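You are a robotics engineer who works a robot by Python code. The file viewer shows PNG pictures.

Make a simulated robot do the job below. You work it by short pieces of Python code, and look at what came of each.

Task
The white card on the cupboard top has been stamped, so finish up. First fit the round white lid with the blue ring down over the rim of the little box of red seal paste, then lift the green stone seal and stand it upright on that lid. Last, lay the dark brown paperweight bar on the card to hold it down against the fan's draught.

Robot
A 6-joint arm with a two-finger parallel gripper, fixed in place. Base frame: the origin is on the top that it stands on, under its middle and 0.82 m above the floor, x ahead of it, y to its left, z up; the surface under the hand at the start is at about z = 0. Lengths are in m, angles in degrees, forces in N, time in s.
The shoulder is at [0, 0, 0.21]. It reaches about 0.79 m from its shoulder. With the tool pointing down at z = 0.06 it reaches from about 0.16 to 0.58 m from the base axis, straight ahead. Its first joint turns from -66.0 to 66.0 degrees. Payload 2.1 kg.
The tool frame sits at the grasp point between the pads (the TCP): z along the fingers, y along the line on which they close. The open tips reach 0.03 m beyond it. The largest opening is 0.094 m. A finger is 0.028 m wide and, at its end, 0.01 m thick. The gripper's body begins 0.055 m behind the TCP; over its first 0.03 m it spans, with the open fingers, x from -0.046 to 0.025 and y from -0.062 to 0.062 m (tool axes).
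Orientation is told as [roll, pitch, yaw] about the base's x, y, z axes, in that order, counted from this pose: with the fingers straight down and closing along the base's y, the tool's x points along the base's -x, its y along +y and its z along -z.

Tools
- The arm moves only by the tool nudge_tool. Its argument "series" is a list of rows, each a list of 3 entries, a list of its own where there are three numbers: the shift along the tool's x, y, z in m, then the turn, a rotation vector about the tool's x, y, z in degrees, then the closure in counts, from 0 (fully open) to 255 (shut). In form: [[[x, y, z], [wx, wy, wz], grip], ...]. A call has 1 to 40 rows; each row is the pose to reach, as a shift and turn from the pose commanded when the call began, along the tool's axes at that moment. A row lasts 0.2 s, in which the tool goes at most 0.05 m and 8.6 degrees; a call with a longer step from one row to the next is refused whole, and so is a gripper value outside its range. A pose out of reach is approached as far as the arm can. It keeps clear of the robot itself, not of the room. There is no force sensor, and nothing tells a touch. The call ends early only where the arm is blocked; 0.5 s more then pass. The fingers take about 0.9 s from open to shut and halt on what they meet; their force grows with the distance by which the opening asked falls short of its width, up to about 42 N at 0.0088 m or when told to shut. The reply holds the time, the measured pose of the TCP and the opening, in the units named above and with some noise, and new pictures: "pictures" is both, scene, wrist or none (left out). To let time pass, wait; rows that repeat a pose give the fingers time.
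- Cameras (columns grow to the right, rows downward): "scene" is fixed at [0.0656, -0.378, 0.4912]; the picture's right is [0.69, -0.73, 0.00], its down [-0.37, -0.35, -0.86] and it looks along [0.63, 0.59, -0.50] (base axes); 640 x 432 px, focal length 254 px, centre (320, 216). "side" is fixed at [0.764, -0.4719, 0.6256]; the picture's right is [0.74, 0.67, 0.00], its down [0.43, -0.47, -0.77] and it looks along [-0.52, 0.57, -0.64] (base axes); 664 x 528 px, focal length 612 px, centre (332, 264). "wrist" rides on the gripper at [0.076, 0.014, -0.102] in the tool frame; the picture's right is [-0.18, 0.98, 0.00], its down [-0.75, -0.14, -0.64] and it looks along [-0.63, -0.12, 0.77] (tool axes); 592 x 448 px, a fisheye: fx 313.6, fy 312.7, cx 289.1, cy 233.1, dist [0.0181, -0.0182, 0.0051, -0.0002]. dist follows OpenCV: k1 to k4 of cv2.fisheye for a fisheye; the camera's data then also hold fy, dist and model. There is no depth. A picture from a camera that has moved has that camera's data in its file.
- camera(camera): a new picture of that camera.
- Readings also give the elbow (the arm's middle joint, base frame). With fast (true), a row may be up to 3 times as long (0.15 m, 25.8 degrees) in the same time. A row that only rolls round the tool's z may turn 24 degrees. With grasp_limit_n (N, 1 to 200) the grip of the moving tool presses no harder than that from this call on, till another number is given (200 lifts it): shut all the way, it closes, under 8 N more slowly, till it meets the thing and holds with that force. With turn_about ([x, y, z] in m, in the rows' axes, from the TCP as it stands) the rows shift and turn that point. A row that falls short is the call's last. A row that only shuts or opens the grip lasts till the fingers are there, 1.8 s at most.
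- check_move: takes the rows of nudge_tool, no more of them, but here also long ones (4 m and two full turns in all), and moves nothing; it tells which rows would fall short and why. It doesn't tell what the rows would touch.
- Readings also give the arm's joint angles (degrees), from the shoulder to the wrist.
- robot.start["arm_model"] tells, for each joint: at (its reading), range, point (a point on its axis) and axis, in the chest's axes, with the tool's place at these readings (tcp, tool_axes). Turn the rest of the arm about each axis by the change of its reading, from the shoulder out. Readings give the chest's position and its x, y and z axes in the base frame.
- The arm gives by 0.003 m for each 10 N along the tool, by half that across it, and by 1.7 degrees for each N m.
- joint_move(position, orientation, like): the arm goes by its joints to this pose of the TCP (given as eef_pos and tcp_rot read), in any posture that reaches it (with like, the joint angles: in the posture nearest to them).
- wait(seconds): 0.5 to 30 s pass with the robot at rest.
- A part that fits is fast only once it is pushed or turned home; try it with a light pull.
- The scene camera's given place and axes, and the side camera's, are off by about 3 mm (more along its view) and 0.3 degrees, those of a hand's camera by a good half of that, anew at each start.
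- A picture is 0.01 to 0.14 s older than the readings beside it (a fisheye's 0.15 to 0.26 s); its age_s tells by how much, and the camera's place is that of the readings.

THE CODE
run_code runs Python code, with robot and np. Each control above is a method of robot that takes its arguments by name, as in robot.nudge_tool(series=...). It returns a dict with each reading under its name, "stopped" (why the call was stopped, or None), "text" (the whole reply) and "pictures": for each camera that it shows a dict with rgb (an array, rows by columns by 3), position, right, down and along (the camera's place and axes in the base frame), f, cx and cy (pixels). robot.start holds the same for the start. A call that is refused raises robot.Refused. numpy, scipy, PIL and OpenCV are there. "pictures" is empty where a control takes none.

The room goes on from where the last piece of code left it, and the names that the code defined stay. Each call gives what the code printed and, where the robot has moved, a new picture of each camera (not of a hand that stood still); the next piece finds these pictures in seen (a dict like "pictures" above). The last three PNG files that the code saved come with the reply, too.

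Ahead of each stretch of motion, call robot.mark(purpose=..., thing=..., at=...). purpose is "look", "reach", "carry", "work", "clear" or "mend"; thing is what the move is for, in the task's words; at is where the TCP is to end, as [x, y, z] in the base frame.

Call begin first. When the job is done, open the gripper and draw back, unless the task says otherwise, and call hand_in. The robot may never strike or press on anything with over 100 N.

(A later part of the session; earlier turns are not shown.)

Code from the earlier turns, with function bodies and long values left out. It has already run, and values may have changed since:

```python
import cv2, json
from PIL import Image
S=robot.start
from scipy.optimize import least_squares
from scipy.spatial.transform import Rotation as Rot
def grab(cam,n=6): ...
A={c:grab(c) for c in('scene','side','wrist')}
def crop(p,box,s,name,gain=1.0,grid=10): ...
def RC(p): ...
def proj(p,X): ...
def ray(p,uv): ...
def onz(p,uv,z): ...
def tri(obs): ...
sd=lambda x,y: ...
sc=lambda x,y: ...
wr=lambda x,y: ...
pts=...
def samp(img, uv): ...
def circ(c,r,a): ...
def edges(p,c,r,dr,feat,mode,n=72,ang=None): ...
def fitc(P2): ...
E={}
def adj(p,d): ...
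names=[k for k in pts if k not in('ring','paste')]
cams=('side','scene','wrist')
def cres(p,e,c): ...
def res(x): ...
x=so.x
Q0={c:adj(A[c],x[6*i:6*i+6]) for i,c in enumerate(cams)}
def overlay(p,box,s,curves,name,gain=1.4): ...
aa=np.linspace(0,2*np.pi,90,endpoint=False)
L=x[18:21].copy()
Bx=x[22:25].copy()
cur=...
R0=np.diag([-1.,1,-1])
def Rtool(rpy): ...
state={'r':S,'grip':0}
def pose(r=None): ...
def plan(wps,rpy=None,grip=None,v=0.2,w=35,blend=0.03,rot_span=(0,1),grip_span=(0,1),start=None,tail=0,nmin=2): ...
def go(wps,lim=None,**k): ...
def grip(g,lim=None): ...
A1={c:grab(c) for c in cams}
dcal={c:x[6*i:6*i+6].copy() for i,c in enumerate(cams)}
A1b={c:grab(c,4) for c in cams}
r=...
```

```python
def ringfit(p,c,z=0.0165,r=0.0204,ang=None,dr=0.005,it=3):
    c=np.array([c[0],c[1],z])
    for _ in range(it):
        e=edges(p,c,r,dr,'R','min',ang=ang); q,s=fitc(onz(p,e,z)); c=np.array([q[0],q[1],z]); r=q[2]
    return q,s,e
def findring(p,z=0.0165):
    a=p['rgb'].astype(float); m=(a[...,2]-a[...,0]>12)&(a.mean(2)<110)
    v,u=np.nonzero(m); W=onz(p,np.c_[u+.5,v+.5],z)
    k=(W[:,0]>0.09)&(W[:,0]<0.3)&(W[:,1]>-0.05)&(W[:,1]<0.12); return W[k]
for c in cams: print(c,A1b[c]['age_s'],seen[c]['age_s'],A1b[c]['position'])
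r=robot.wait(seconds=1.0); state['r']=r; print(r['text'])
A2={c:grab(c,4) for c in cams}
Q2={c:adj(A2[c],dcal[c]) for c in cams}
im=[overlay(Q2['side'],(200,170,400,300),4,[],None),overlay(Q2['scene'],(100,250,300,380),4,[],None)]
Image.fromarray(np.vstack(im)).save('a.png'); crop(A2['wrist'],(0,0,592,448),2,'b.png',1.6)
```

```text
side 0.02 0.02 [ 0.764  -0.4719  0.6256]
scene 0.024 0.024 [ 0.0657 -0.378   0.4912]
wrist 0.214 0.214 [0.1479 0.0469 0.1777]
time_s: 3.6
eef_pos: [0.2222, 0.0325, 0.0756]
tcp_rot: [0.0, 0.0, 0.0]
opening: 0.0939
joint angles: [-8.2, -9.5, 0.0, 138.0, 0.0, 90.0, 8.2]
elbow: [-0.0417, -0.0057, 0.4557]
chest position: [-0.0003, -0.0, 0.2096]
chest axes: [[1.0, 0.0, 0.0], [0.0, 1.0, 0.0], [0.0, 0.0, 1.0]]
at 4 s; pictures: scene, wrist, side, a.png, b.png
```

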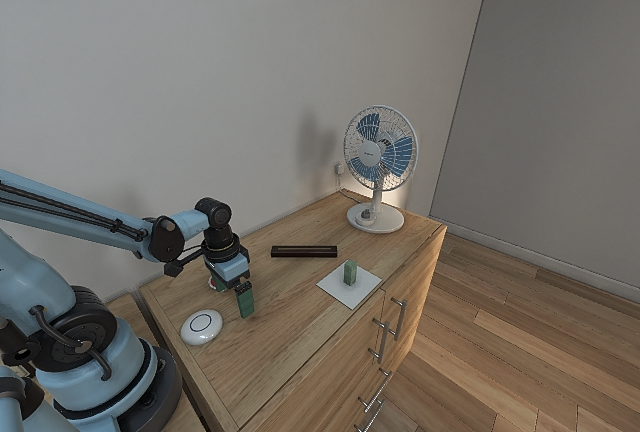

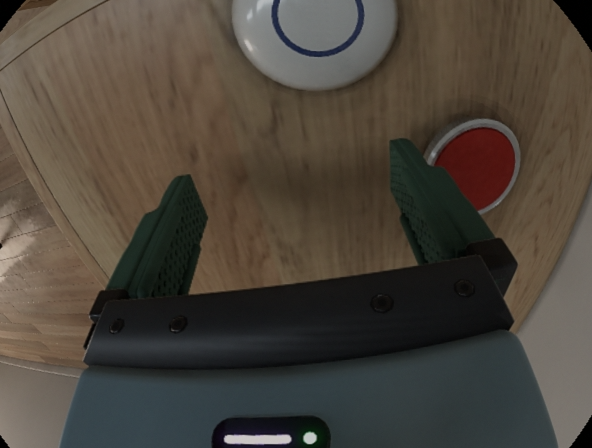

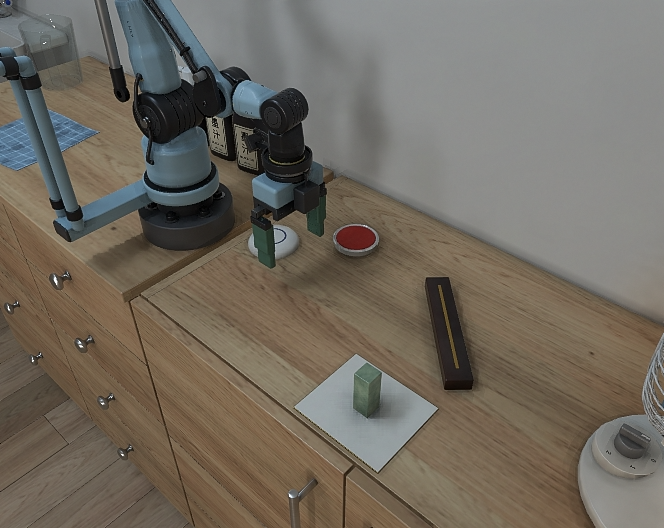

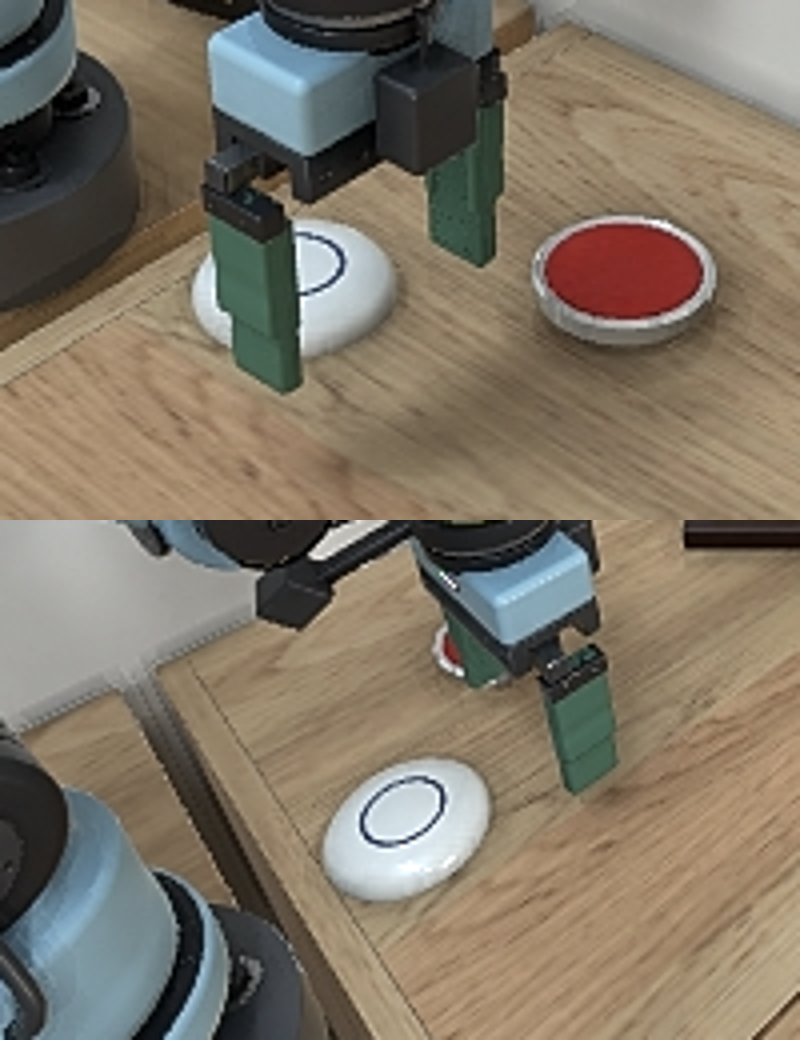

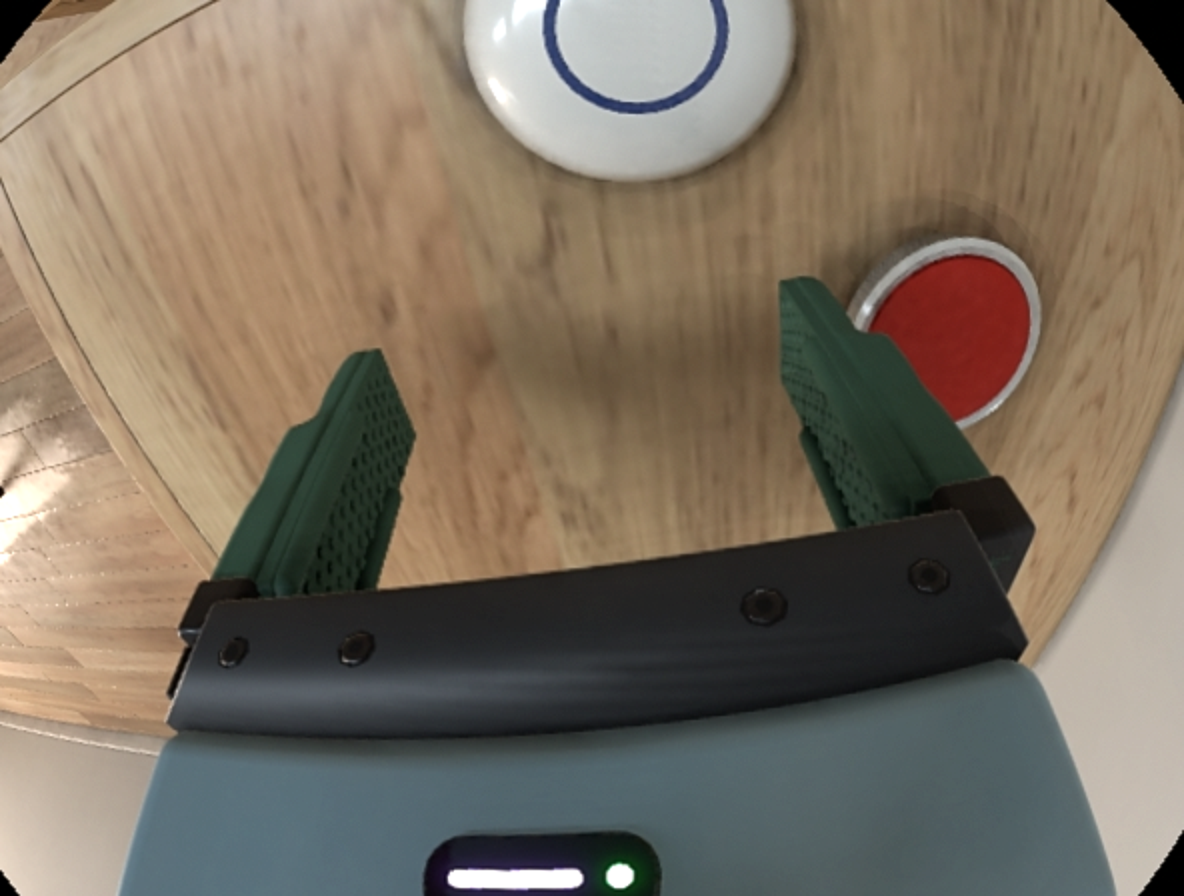

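```python
print('scene',ringfit(Q2['scene'],(0.1506,0.06))[:2])
print('wrist',ringfit(Q2['wrist'],(0.1506,0.06),ang=np.radians(np.linspace(-95,95,60)))[:2])
print('side',ringfit(Q2['side'],(0.1506,0.06),ang=np.radians(np.linspace(-20,130,40)),it=1)[:2])
def rel(target,rpy,g=0,start=None):
    p0,Ra=start or pose()
    return [list(map(float,Ra.T@(np.array(target)-p0))),list(map(float,Rot.from_matrix(Ra.T@Rtool(rpy)).as_rotvec(degrees=True))),g]
for yaw in (0,22,-20,-40,-55,-68,-90,60,80,112,150,-130):
    try:
        t=robot.check_move(series=[rel([0.151,0.060,0.06],[0,0,yaw]),rel([0.151,0.060,0.031],[0,0,yaw])])
        print(yaw,t['text'])
    except robot.Refused as e: print(yaw,'refused',e)
```

```text
scene (array([0.1506, 0.0599, 0.0205]), np.float64(0.00028858876073247907))
wrist (array([0.1495, 0.0602, 0.0205]), np.float64(5.0114537670309095e-05))
side (array([0.1504, 0.0597, 0.0205]), np.float64(0.0002739543998223981))
0 would fall short: row 2 (row 2: the arm would meet the robot's body; short by 0.02 m and 0.0 degrees; no clear posture reaches the last pose from here; it does with the tool turned by [-15.0, 0.0, 0.0] degrees about the base axes)
22 would fall short: row 2 (row 2: the arm would meet the robot's body; short by 0.019 m and 0.0 degrees; no clear posture reaches the last pose from here; it does with the tool turned by [-14.0, 6.0, 0.0] degrees about the base axes)
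-20 would fall short: row 2 (row 2: the arm would meet the robot's body; short by 0.019 m and 0.0 degrees; no clear posture reaches the last pose from here; it does with the tool turned by [-14.0, 5.0, 0.0] degrees about the base axes)
-40 would fall short: row 2 (row 2: the arm would meet the robot's body; short by 0.019 m and 0.0 degrees; no clear posture reaches the last pose from here; it does with the tool turned by [-11.0, 10.0, 0.0] degrees about the base axes)
-55 would fall short: row 2 (row 2: the arm would meet the robot's body; short by 0.019 m and 0.0 degrees; no clear posture reaches the last pose from here; it does with the tool turned by [-9.0, 12.0, 0.0] degrees about the base axes)
-68 would fall short: row 2 (row 2: the arm would meet the robot's body; short by 0.019 m and 0.0 degrees; no clear posture reaches the last pose from here; it does with the tool turned by [-6.0, 14.0, 0.0] degrees about the base axes)
-90 would fall short: row 2 (row 2: the arm would meet the robot's body; short by 0.019 m and 0.0 degrees; no clear posture reaches the last pose from here; it does with the tool turned by [0.0, 15.0, 0.0] degrees about the base axes)
60 would fall short: row 2 (row 2: the arm would meet the robot's body; short by 0.019 m and 0.0 degrees; no clear posture reaches the last pose from here; it does with the tool turned by [-14.0, -4.0, 0.0] degrees about the base axes)
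80 would fall short: row 2 (row 2: the arm would meet the robot's body; short by 0.019 m and 0.0 degrees; no clear posture reaches the last pose from here; it does with the tool turned by [-15.0, 3.0, 0.0] degrees about the base axes)
112 would fall short: row 2 (row 2: the arm would meet the robot's body; short by 0.019 m and 0.0 degrees; no clear posture reaches the last pose from here; it does with the tool turned by [-14.0, 6.0, 0.0] degrees about the base axes)
150 would fall short: row 2 (row 2: the arm would meet the robot's body; short by 0.018 m and 0.0 degrees; no clear posture reaches the last pose from here; it does with the tool turned by [-14.0, -4.0, 0.0] degrees about the base axes)
-130 would fall short: row 2 (row 2: the arm would meet the robot's body; short by 0.018 m and 0.0 degrees; no clear posture reaches the last pose from here; it does with the tool turned by [10.0, 11.0, 0.0] degrees about the base axes)
at 4 s; pictures: scene, wrist, side
```

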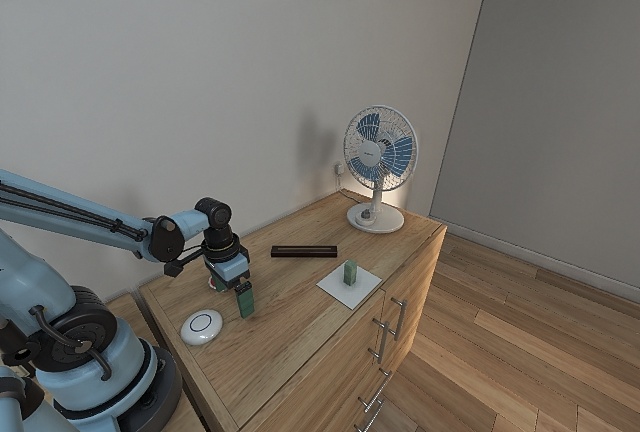

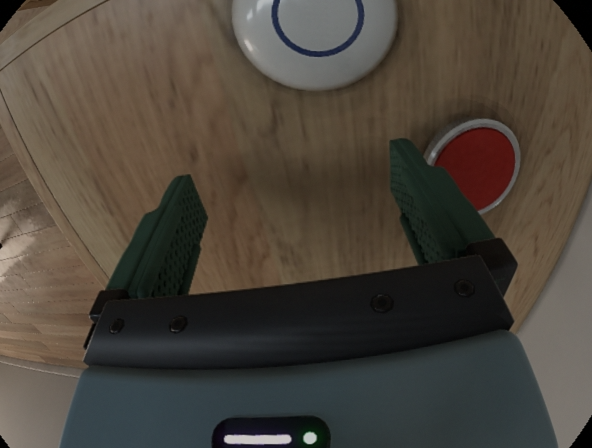

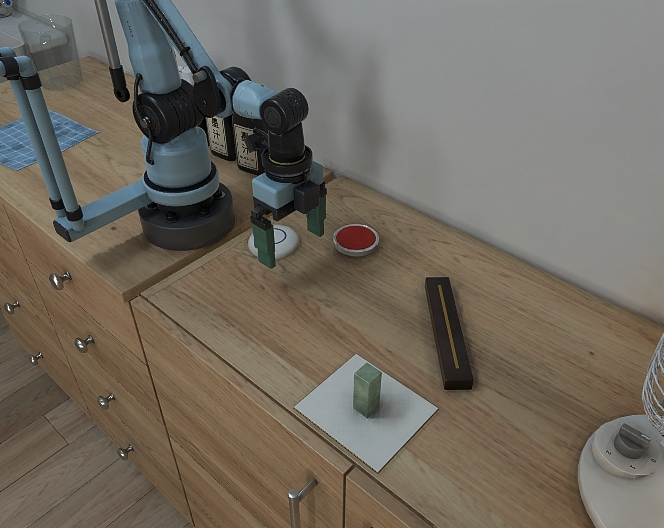

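```python
Lc=np.array([0.1501,0.0600]); az=np.degrees(np.arctan2(Lc[1],Lc[0])); print(az,np.hypot(*Lc))
er=np.array([np.cos(np.radians(az)),np.sin(np.radians(az)),0])
def tcp_for(tip,rpy): return np.array(tip)-0.03*Rtool(rpy)[:,2]
print(Rtool([0,8,az])[:,2])
for off in (0,0.003,0.006):
  for lean in (0,2,3,4,5,6,7,8,10,12):
    rpy=[0,lean,az]; tip=np.r_[Lc,0.0005+0.014*np.sin(np.radians(lean))]+off*er
    T=tcp_for(tip,rpy)
    t=robot.check_move(series=[rel(T+[0,0,0.03],rpy),rel(T,rpy)])
    print(off,lean,T,t['text'][:110])
```

```text
21.788245608464404 0.16164779614952998
[-0.1292 -0.0517 -0.9903]
0 0 [0.1501 0.06   0.0305] would fall short: row 2 (row 2: the arm would meet the robot's body; short by 0.021 m and 0.0 degrees; no clea
0 2 [0.1511 0.0604 0.031 ] every row is in reach
0 3 [0.1516 0.0606 0.0312] every row is in reach
0 4 [0.152  0.0608 0.0314] every row is in reach
0 5 [0.1525 0.061  0.0316] every row is in reach
0 6 [0.153  0.0612 0.0318] every row is in reach
0 7 [0.1535 0.0614 0.032 ] every row is in reach
0 8 [0.154  0.0615 0.0322] every row is in reach
0 10 [0.1549 0.0619 0.0325] every row is in reach
0 12 [0.1559 0.0623 0.0328] every row is in reach
0.003 0 [0.1529 0.0611 0.0305] would fall short: row 2 (row 2: the arm would meet the robot's body; short by 0.015 m and 0.0 degrees; no clea
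0.003 2 [0.1539 0.0615 0.031 ] every row is in reach
0.003 3 [0.1543 0.0617 0.0312] every row is in reach
0.003 4 [0.1548 0.0619 0.0314] every row is in reach
0.003 5 [0.1553 0.0621 0.0316] every row is in reach
0.003 6 [0.1558 0.0623 0.0318] every row is in reach
0.003 7 [0.1563 0.0625 0.032 ] every row is in reach
0.003 8 [0.1568 0.0627 0.0322] every row is in reach
0.003 10 [0.1577 0.063  0.0325] every row is in reach
0.003 12 [0.1587 0.0634 0.0328] every row is in reach
0.006 0 [0.1557 0.0622 0.0305] would fall short: row 2 (row 2: the arm would meet the robot's body; short by 0.008 m and 0.0 degrees; no clea
0.006 2 [0.1566 0.0626 0.031 ] every row is in reach
0.006 3 [0.1571 0.0628 0.0312] every row is in reach
0.006 4 [0.1576 0.063  0.0314] every row is in reach
0.006 5 [0.1581 0.0632 0.0316] every row is in reach
0.006 6 [0.1586 0.0634 0.0318] every row is in reach
0.006 7 [0.1591 0.0636 0.032 ] every row is in reach
0.006 8 [0.1595 0.0638 0.0322] every row is in reach
0.006 10 [0.1605 0.0642 0.0325] every row is in reach
0.006 12 [0.1615 0.0645 0.0328] every row is in reach
at 4 s; pictures: scene, wrist, side
```

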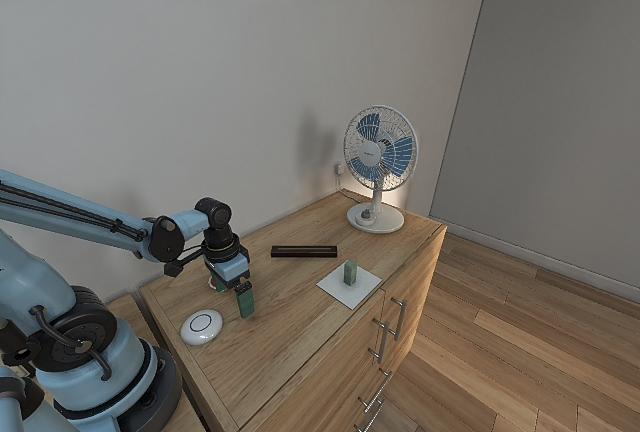

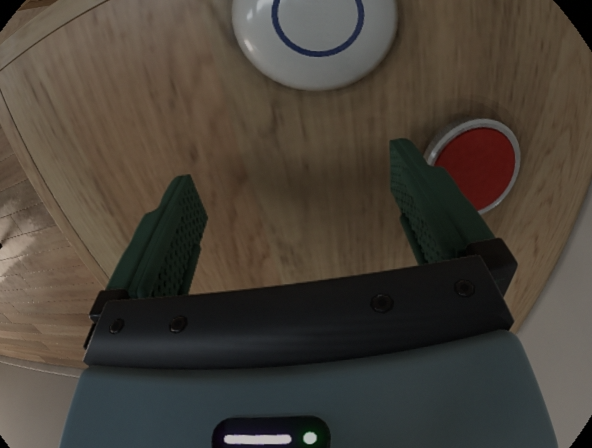

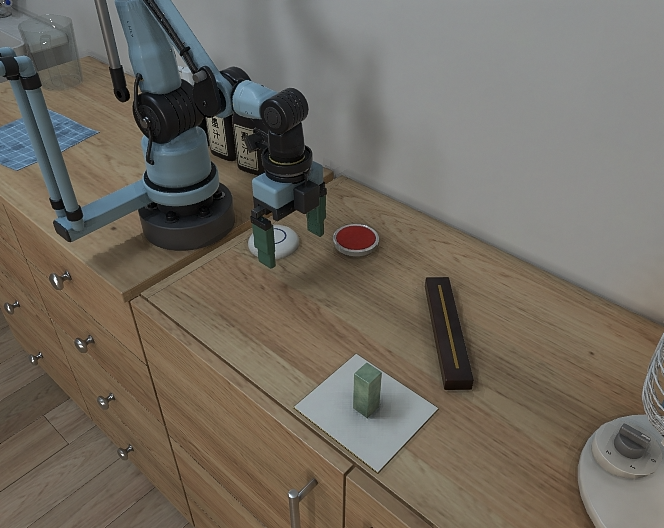

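```python
Wc=grab('wrist',6)
im=[overlay(Wc,(160,160,230,235),9,[],None,2.5),overlay(Wc,(370,125,440,200),9,[],None,2.5)]
p0,Ra=pose()
def tipcorners(p0,Ra,op):
    return np.array([p0+Ra@np.array([sx*0.014,sy*(op/2+t),0.03]) for sy in(-1,1) for t in(0,0.01) for sx in(1,-1)])
TC=tipcorners(p0,Ra,0.094)
def ov2(p,box,s,X,gain):
    im=overlay(p,box,s,[],None,gain)
    for u in (proj(p,X)-box[:2])*s: cv2.circle(im,(int(u[0]),int(u[1])),3,(255,0,0),-1)
    return im
Image.fromarray(np.hstack([ov2(Wc,(160,160,230,235),9,TC,2.5),ov2(Wc,(370,125,440,200),9,TC,2.5)])).save('a.png')
Image.fromarray(ov2(Q2['side'],(245,205,335,275),12,TC,1.6)).save('b.png')
def ortho(p,x0,x1,y0,y1,z,res):
    xs=np.arange(x0,x1,res); ys=np.arange(y0,y1,res); X,Y=np.meshgrid(xs,ys,indexing='ij')
    uv=proj(p,np.c_[X.ravel(),Y.ravel(),np.full(X.size,z)]).reshape(X.shape+(2,))
    return cv2.remap(p['rgb'],(uv[...,0]-.5).astype(np.float32),(uv[...,1]-.5).astype(np.float32),cv2.INTER_CUBIC)
o1=ortho(Q0['wrist'],0.12,0.45,-0.17,0.25,0,0.0007); o2=ortho(Q2['wrist'],0.12,0.45,-0.17,0.25,0,0.0007)
Image.fromarray(np.clip(np.vstack([o1,o2])*1.8,0,255).astype(np.uint8)).save('c.png')
for lean in(3,4,5):
    rpy=[0,lean,0]; T=tcp_for(np.r_[Lc,0.0005+0.014*np.sin(np.radians(lean))],rpy)
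    print(lean,robot.check_move(series=[rel(T+[0,0,0.03],rpy),rel(T,rpy)])['text'])
```

```text
3 every row is in reach
4 every row is in reach
5 every row is in reach
at 4 s; pictures: scene, wrist, side, a.png, b.png, c.png
```

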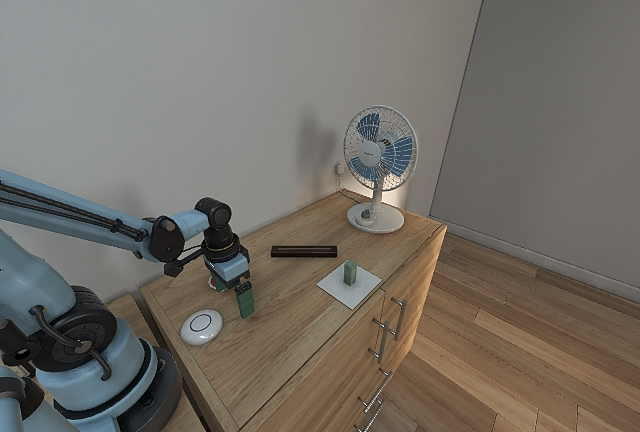

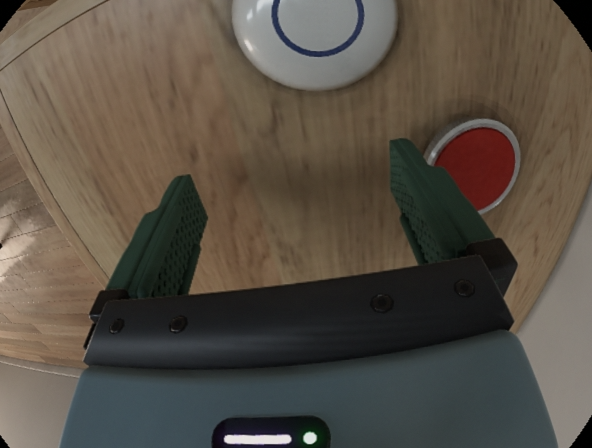

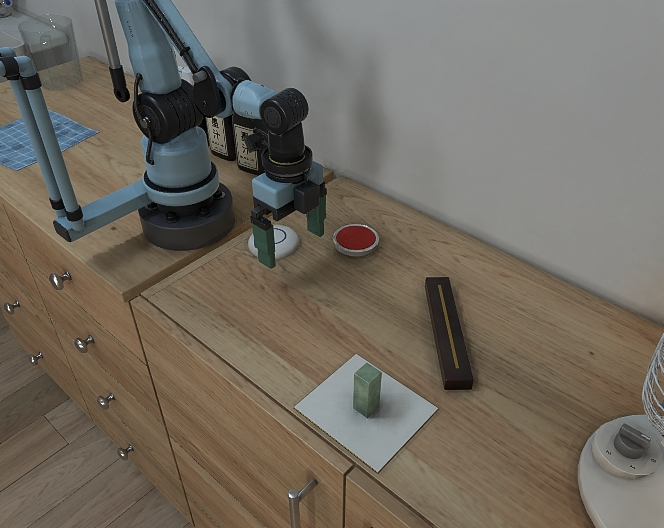

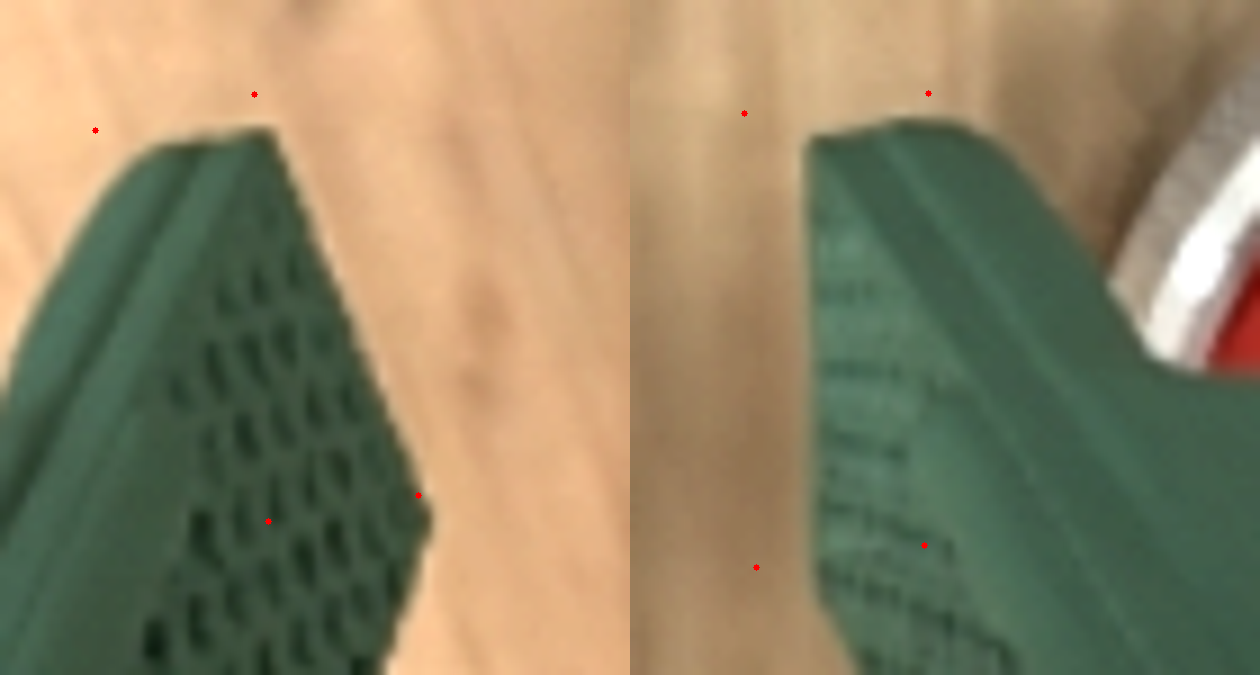

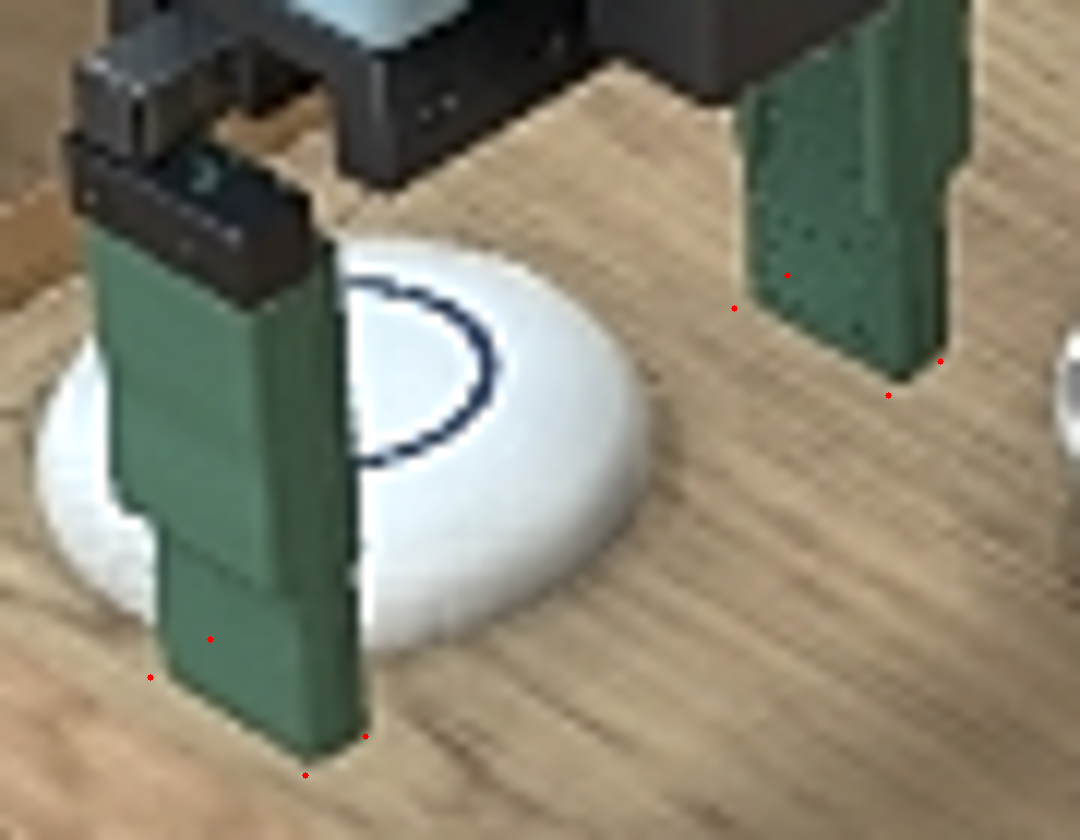

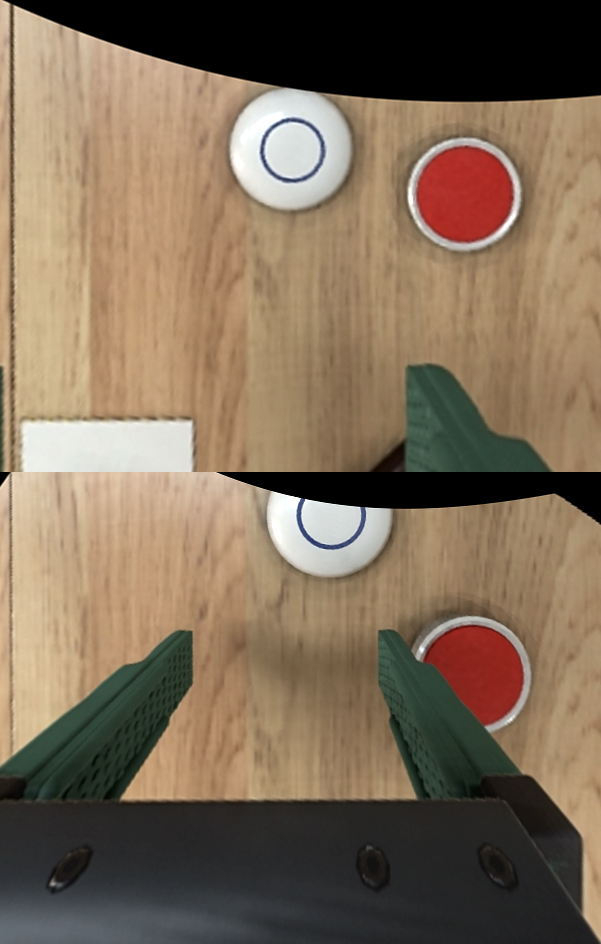

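```python
# wood-grain matches between views on the table plane
def hp(o):
    g=o.astype(np.float32).mean(2); g=cv2.GaussianBlur(g,(0,0),1.3); return (g-cv2.GaussianBlur(g,(0,0),7))/(cv2.GaussianBlur(g,(0,0),7)+5)
def match(pa,pb,centres,h=0.022,res=0.0007,z=0.001,m=8):
    out=[]
    for cx,cy in centres:
        n=int(h/res)
        oa=hp(ortho(pa,cx-(n+m+15)*res,cx+(n+m+15.5)*res,cy-(n+m+15)*res,cy+(n+m+15.5)*res,z,res))[15+m:-15-m,15+m:-15-m]
        ob=hp(ortho(pb,cx-(n+m+15)*res,cx+(n+m+15.5)*res,cy-(n+m+15)*res,cy+(n+m+15.5)*res,z,res))[15:-15,15:-15]
        C=cv2.matchTemplate(ob,oa,cv2.TM_CCOEFF_NORMED); i,j=np.unravel_index(C.argmax(),C.shape)
        if 0<i<2*m and 0<j<2*m and C.max()>0.7:
            di=0.5*(C[i-1,j]-C[i+1,j])/(C[i-1,j]-2*C[i,j]+C[i+1,j]); dj=0.5*(C[i,j-1]-C[i,j+1])/(C[i,j-1]-2*C[i,j]+C[i,j+1])
            d=np.array([i+di-m,j+dj-m])*res
            out.append((proj(pa,[cx,cy,z])[0],proj(pb,[cx+d[0],cy+d[1],z])[0],(cx,cy),d,C.max()))
    return out
cen=[(0.19,-0.13),(0.2,-0.09),(0.2,-0.05),(0.24,-0.13),(0.23,-0.09),(0.27,-0.13),(0.28,0.0),(0.31,0.0),(0.3,0.04),(0.32,0.05),(0.25,0.225),(0.29,0.225),(0.21,0.215)]
M=match(Q0['wrist'],adj(Wc,dcal['wrist']),cen)
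for m in M: print(m[2],m[3],round(float(m[4]),2))
def adjw(p,d):  # hand-camera offset given in the camera's own axes
    R=RC(p); return adj(p,np.r_[R.T@d[:3],R.T@d[3:6]])
def ADJ(p,d): return adjw(p,d) if p.get('model')=='fisheye' else adj(p,d)
pW=adj(Wc,dcal['wrist'])
eP2=edges(pW,[0.2532,0.1491,0.016],0.0322,0.004,'red','fall',ang=np.radians(np.linspace(20,215,40)))
print(fitc(onz(pW,eP2,0.016)))
eR2={'wrist':ringfit(pW,Lc,ang=np.radians(np.linspace(-95,95,60)))[2],'scene':ringfit(Q2['scene'],Lc)[2],'side':ringfit(Q2['side'],Lc,ang=np.radians(np.linspace(-20,130,40)),it=1)[2]}
V2={'wrist':Wc,'scene':A2['scene'],'side':A2['side']}
pT,RT=pose()
fw=[((1,-1),(160+274/9,160+127/9)),((-1,-1),(160+433/9,160+518/9)),((1,1),(370+(806-630)/9,125+136/9)),((-1,1),(370+(812-630)/9,125+594/9))]
fs=[((1,1,0),(245+750/12,205+298/12)),((-1,1,0),(245+902/12,205+387/12)),((-1,-1,1),(245+310/12,205+768/12)),((1,-1,1),(245+163/12,205+675/12))]
def res2(y):
    r=[]; D={c:y[6*i:6*i+6] for i,c in enumerate(cams)}
    for c in cams:
        s=0.55 if c=='wrist' else 1
        r+=list(D[c][:3]/(0.0025*s))+list(D[c][3:]/(np.radians(0.25)*s))
    Q={c:ADJ(A[c],D[c]) for c in cams}; Qb={c:ADJ(V2[c],D[c]) for c in cams}
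    ring,paste,l2,zt,hg,hw,tz=y[18:22],y[22:26],y[26:28],y[28],y[29],y[30],y[31]
    X=y[32:].reshape(-1,3)
    for k,Xi in zip(names,X):
        for c,u in zip(cams,pts[k]):
            if u is not None: r+=list((proj(Q[c],Xi)[0]-u)/0.4)
    for c in cams:
        r+=list(cres(Q[c],E[c,'ring'],ring)/0.8)+list(cres(Q[c],E[c,'paste'],paste)/0.8)+list(cres(Qb[c],eR2[c],np.r_[l2,ring[2:]])/0.8)
    r+=list(cres(Qb['wrist'],eP2,paste)/1.5)
    r+=list((X[:4,2]-X[:4,2].mean())/0.0002)+[(X[:4,2].mean()-zt-0.0012)/0.0008]
    for ua,ub,*_ in M: r+=list((onz(Q['wrist'],ua,zt)[0]-onz(Qb['wrist'],ub,zt)[0])[:2]/np.array([0.001,0.0004]))
    for (sx,sy),u in fw: r+=list((proj(Qb['wrist'],pT+RT@[sx*hw,sy*hg,tz])[0]-u)/0.7)
    for (sx,sy,o),u in fs: r+=list((proj(Qb['side'],pT+RT@[sx*hw,sy*(hg+0.0085*o),tz])[0]-u)/0.6)
    r+=[(hg-0.047)/0.001,(hw-0.014)/0.001,(tz-0.03)/0.0007]
    return np.array(r)
y0=np.r_[np.zeros(18),x[18:26],Lc,0.001,0.047,0.014,0.03,x[26:]]
so=least_squares(res2,y0,x_scale=1e-3,loss='soft_l1'); y=so.x
print(y[:18].reshape(3,6)); print('ring',y[18:22],'paste',y[22:26],'lid now',y[26:28],'table',y[28],'finger',y[29:32]); print(so.cost)
for k,Xi in zip(names,y[32:].reshape(-1,3)): print(k,Xi)
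print(np.sqrt(np.diag(np.linalg.inv(so.jac.T@so.jac)))[18:32]); print(res2(y)[-19:])
DC={c:y[6*i:6*i+6].copy() for i,c in enumerate(cams)}
def look(c,n=5): return ADJ(grab(c,n),DC[c])
```

```text
(0.19, -0.13) [-0.0011 -0.0006] 0.96
(0.2, -0.09) [-0.0007 -0.0003] 0.95
(0.2, -0.05) [-0.0011 -0.    ] 0.95
(0.24, -0.13) [-0.0006 -0.0003] 0.97
(0.31, 0.0) [-0.0008  0.0004] 0.98
(0.3, 0.04) [-0.0009  0.0005] 0.96
(0.32, 0.05) [-0.0015  0.0006] 0.94
(0.25, 0.225) [-0.0014  0.0013] 0.93
(0.29, 0.225) [-0.0008  0.001 ] 0.94
(array([0.2525, 0.15  , 0.0326]), np.float64(9.058481160403516e-05))
[[-0.0009  0.0007 -0.001   0.0007  0.0006 -0.0003]
 [ 0.0017 -0.0002 -0.0005  0.0066  0.0036 -0.0001]
 [-0.0021 -0.0004  0.0015  0.0064  0.0001  0.0004]]
ring [0.2224 0.0324 0.0167 0.0204] paste [0.2518 0.1481 0.0156 0.0322] lid now [0.1495 0.0586] table 0.0006832257192797318 finger [0.0476 0.0137 0.0295]
27.469280740398858
card nearL [ 0.4103 -0.0354  0.0019]
card nearR [ 0.4108 -0.1541  0.0018]
card farR [ 0.5439 -0.1537  0.0019]
card farL [ 0.5441 -0.0351  0.0018]
seal top nearL [ 0.4654 -0.0824  0.0667]
seal top nearR [ 0.4653 -0.1052  0.0666]
seal top farR [ 0.4875 -0.1057  0.068 ]
seal top farL [ 0.4885 -0.083   0.067 ]
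seal bot nearR [ 0.4654 -0.1057  0.0028]
bar top A [ 0.5316 -0.0043  0.0187]
bar top B [0.5573 0.0193 0.0183]
bar top C [0.3997 0.138  0.022 ]
bar top D [0.4231 0.1644 0.0188]
bar bot A [ 0.5327 -0.0044  0.001 ]
[0.0004 0.0003 0.0009 0.0001 0.0004 0.0004 0.001  0.0001 0.0003 0.0003 0.0009 0.0003 0.0002 0.0008]
[-0.5501 -0.6261 -0.0654  0.5968 -0.084   0.4331 -0.041  -0.941   0.0924  0.8157  0.0377  0.2167  1.5044  0.0745  0.7619 -0.3569  0.6361 -0.2674 -0.6475]
at 4 s; pictures: none, as the robot has not moved
```

```python
Lc=y[26:28].copy(); Bc=y[22:24].copy()
rpyL=[0,4,0]; TL=tcp_for(np.r_[Lc,0.0018],rpyL); print(TL)
robot.mark(purpose='reach',thing='round white lid with the blue ring',at=list(map(float,TL)))
r=go([TL+[0.012,-0.004,0.038],TL+[0,0,0.022]],rpy=rpyL,v=0.13,blend=0.03)
print(r['text'])
V={c:look(c) for c in cams}
print('wrist',ringfit(V['wrist'],Lc,z=0.0165)[:2])
p0,Ra=pose(); print('tip',p0+0.03*Ra[:,2])
crop(V['side'],(180,120,380,290),5,'a.png',1.5); crop(V['scene'],(90,220,270,380),6,'b.png',1.5)
```

```text
[0.1516 0.0586 0.0317]
5 rows 5.1 [0.153, 0.0585, 0.0526] [-0.2, 3.9, 0.1] 0.0939 None
time_s: 5.1
eef_pos: [0.153, 0.0585, 0.0526]
tcp_rot: [-0.2, 3.9, 0.1]
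opening: 0.0939
joint angles: [-19.6, -16.9, 0.0, 143.4, 1.2, 93.8, 19.7]
elbow: [-0.0697, -0.0218, 0.4519]
joints allow a turn about the tool's z of: [150.0, -190.0]
chest position: [-0.0003, -0.0, 0.2096]
chest axes: [[1.0, 0.0, 0.0], [0.0, 1.0, 0.0], [0.0, 0.0, 1.0]]
wrist (array([0.1486, 0.0597, 0.0202]), np.float64(7.927504272564929e-05))
tip [0.151  0.0584 0.0227]
at 5 s; pictures: scene, wrist, side, a.png, b.png
```

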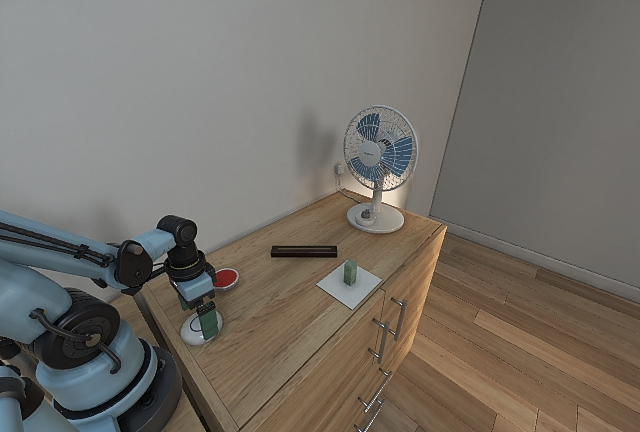

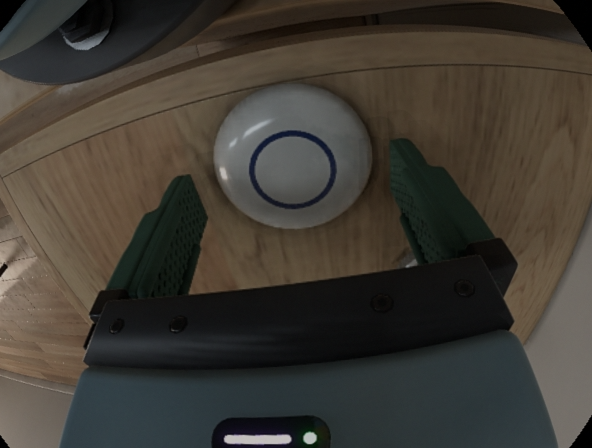

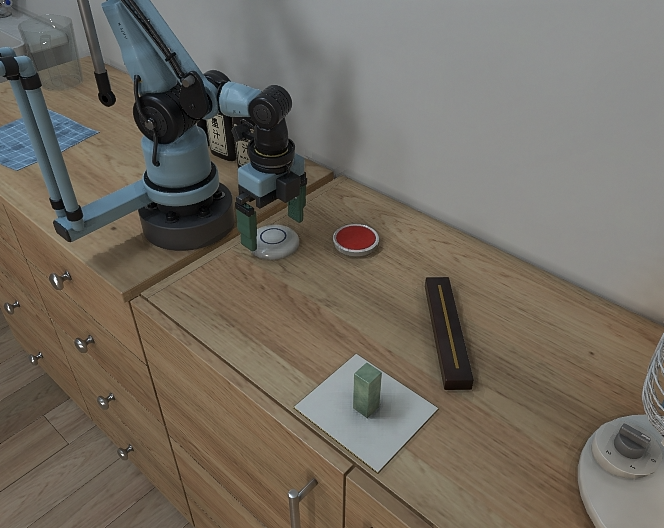

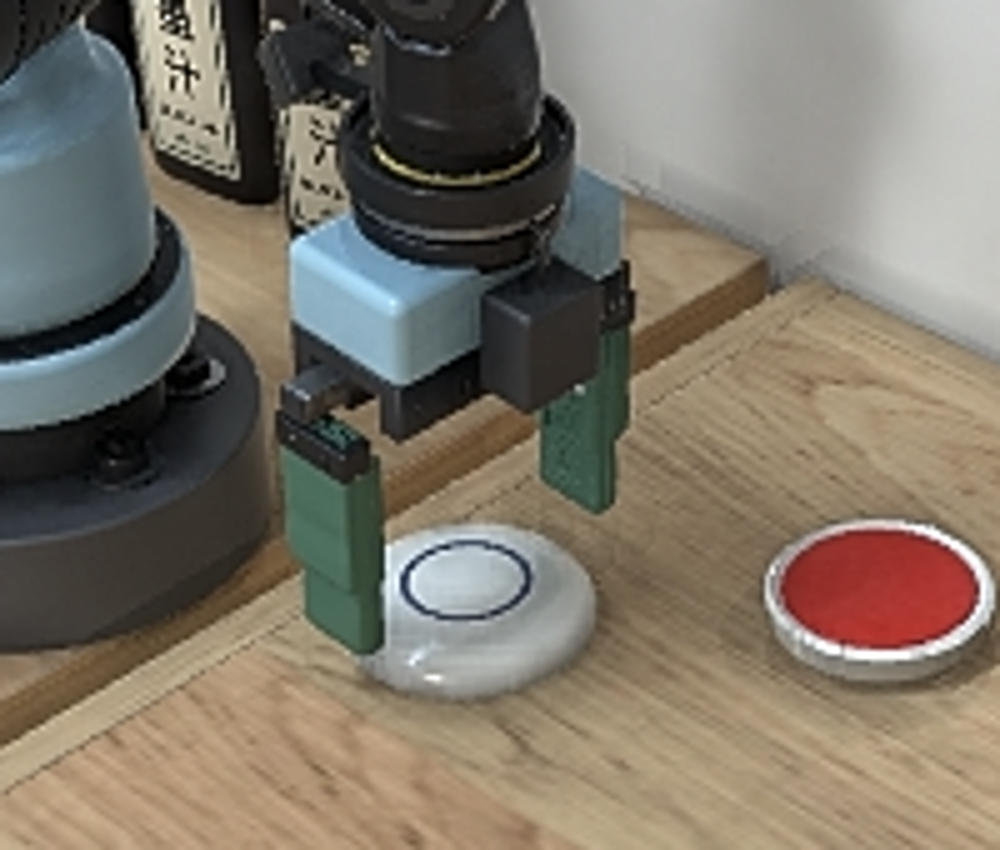

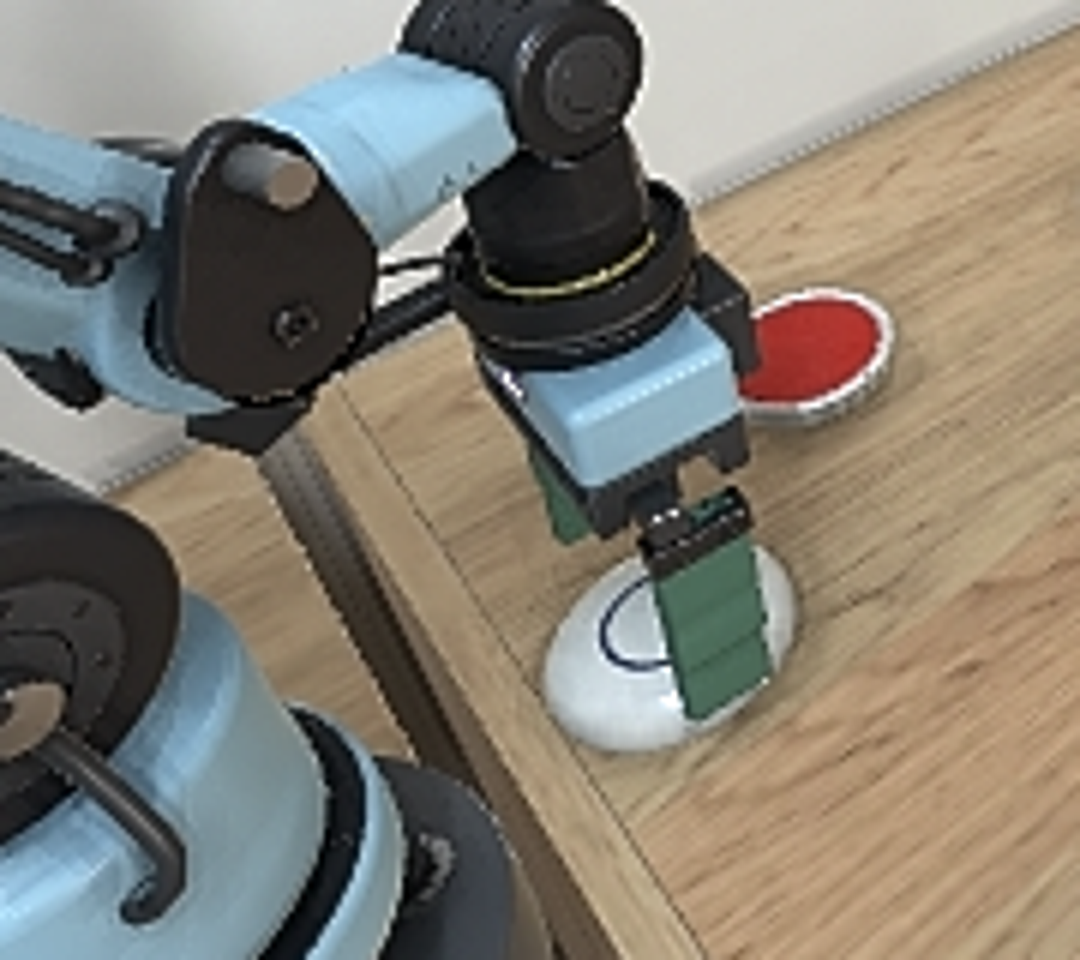

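```python
state['cmd']=(np.array([0.1529,0.0591,0.0531]),Rtool([0,4,0]))
def send(rows,lim=None):
    kw={} if lim is None else {'grasp_limit_n':lim}
    r=robot.nudge_tool(series=rows,**kw); state['r']=r; state['grip']=rows[-1][2]
    p,R=state['cmd']; state['cmd']=(p+R@np.array(rows[-1][0]),R@Rot.from_rotvec(rows[-1][1],degrees=True).as_matrix())
    print(len(rows),'rows t',r['time_s'],'cmd',state['cmd'][0],'meas',r['eef_pos'],r['tcp_rot'],r['opening'],r['stopped']); return r
def go(wps,lim=None,**k): return send(plan(wps,start=state['cmd'],**k),lim)
def grip(g,lim=None): return send([[[0,0,0],[0,0,0],g]],lim)
r=go([[0.1513,0.0594,0.0320]],rpy=rpyL,v=0.05)
if r['stopped'] is None and r['eef_pos'][2]<0.0335:
    r=grip(255,lim=20)
V={c:look(c) for c in cams}
crop(V['side'],(220,190,330,280),9,'a.png',1.6); crop(V['wrist'],(160,70,440,290),4,'b.png',2)
```

```text
4 rows t 6.3 cmd [0.1513 0.0594 0.032 ] meas [0.1518, 0.0572, 0.0302] [-0.1, 3.9, 0.1] 0.0939 None
1 rows t 7.7 cmd [0.1513 0.0594 0.032 ] meas [0.1518, 0.0572, 0.0302] [-0.2, 4.0, 0.0] 0.0842 None
at 8 s; pictures: scene, wrist, side, a.png, b.png
```

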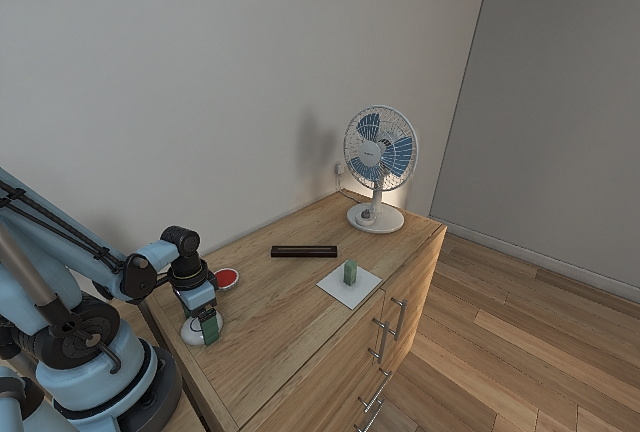

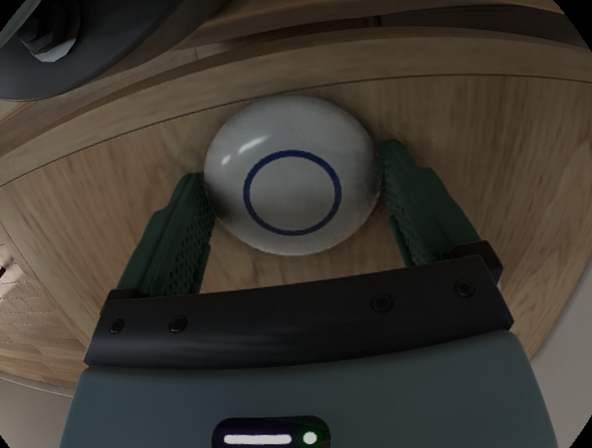

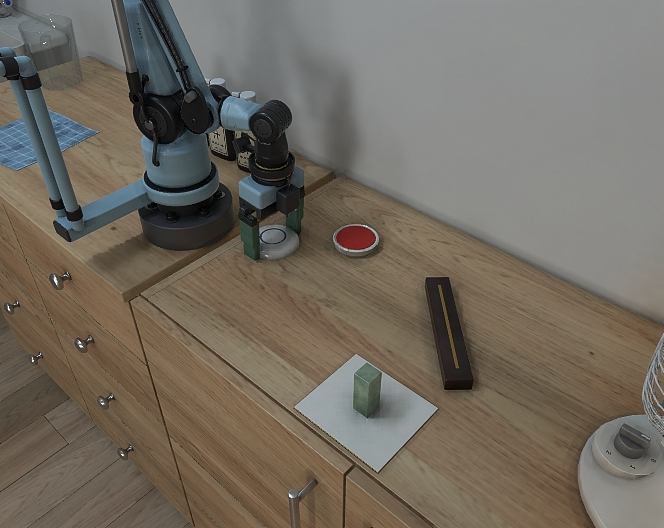

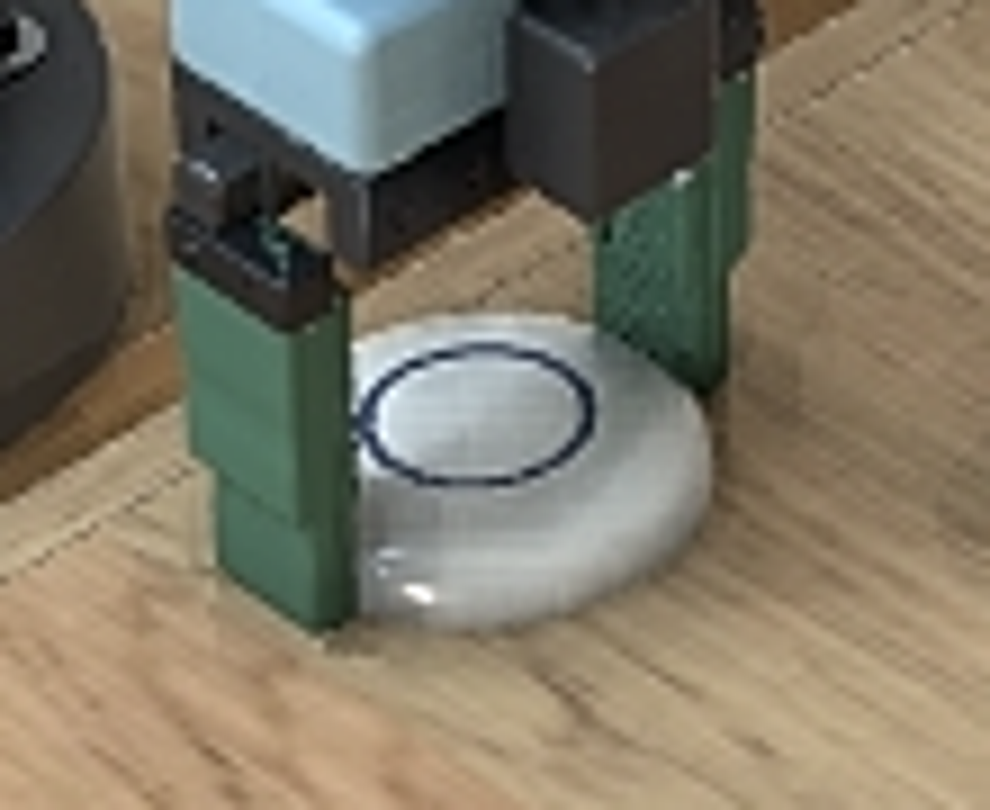

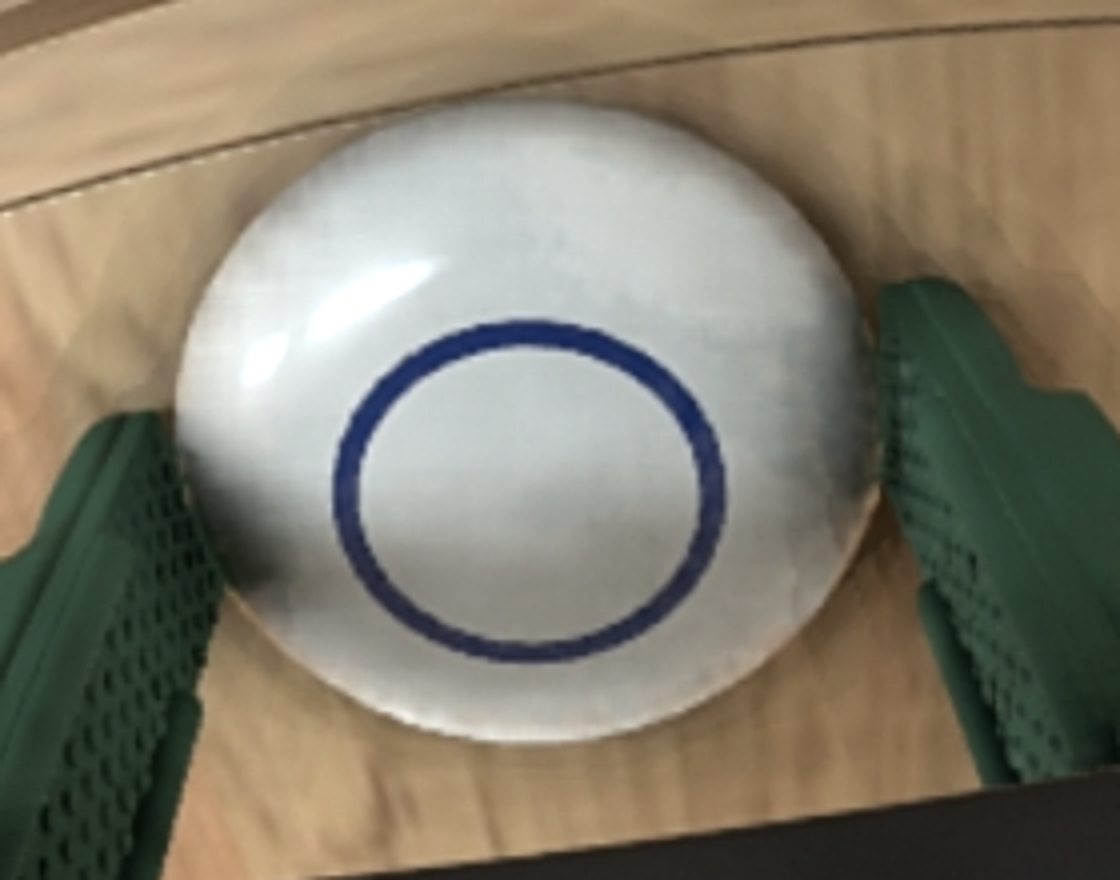

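```python
def ring3d(p,c0,r=0.0204,n0=(0,0),ang=None):
    q,s,e=ringfit(p,c0[:2],z=c0[2],ang=ang)
    d=ray(p,e)
    def f(v):
        n=np.array([v[3],v[4],1.]); n/=np.linalg.norm(n); t=((v[:3]-p['position'])@n)/(d@n); X=p['position']+d*t[:,None]
        return np.linalg.norm(X-v[:3],axis=1)-r
    so=least_squares(f,[q[0],q[1],c0[2],*n0],x_scale=[1e-3]*3+[.01]*2); return so.x,np.std(so.fun),e
Vg=V; pg,Rg=pose()
v,s,eg=ring3d(V['wrist'],np.r_[Lc,0.0165]); print(v,s)
print('side',ringfit(V['side'],Lc,z=0.0165,ang=np.radians(np.linspace(-60,180,50)),it=2)[:2])
ring_t=Rg.T@(v[:3]-pg); print('ring in tool',ring_t, 'ring-tcp',v[:3]-pg)
off=v[:3]-pg
tgt=np.array([Bc[0]-off[0],Bc[1]-off[1],0.075]); print(tgt)
robot.mark(purpose='carry',thing='round white lid with the blue ring',at=[float(tgt[0]),float(tgt[1]),0.043])
err=state['cmd'][0]-pg
r=go([state['cmd'][0]+[0.003,0,0.05],tgt+[0,0.001,0.001]],rpy=rpyL,v=0.13,blend=0.035)
V={c:look(c) for c in cams}
crop(V['side'],(300,160,410,270),9,'a.png',1.6); crop(V['wrist'],(160,50,440,290),4,'b.png',2); crop(V['scene'],(180,220,270,310),10,'c.png',1.5)
```

```text
[0.1497 0.0573 0.0169 0.0123 0.0005] 5.377677885930681e-05
side (array([0.1495, 0.0586, 0.0203]), np.float64(0.0003075592914446349))
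ring in tool [0.0012 0.0001 0.0134] ring-tcp [-0.0021  0.0001 -0.0133]
[0.2539 0.1481 0.075 ]
10 rows t 10.2 cmd [0.2539 0.1491 0.076 ] meas [0.2552, 0.1487, 0.0751] [-0.2, 3.9, 0.0] 0.084 None
at 10 s; pictures: scene, wrist, side, a.png, b.png, c.png
```

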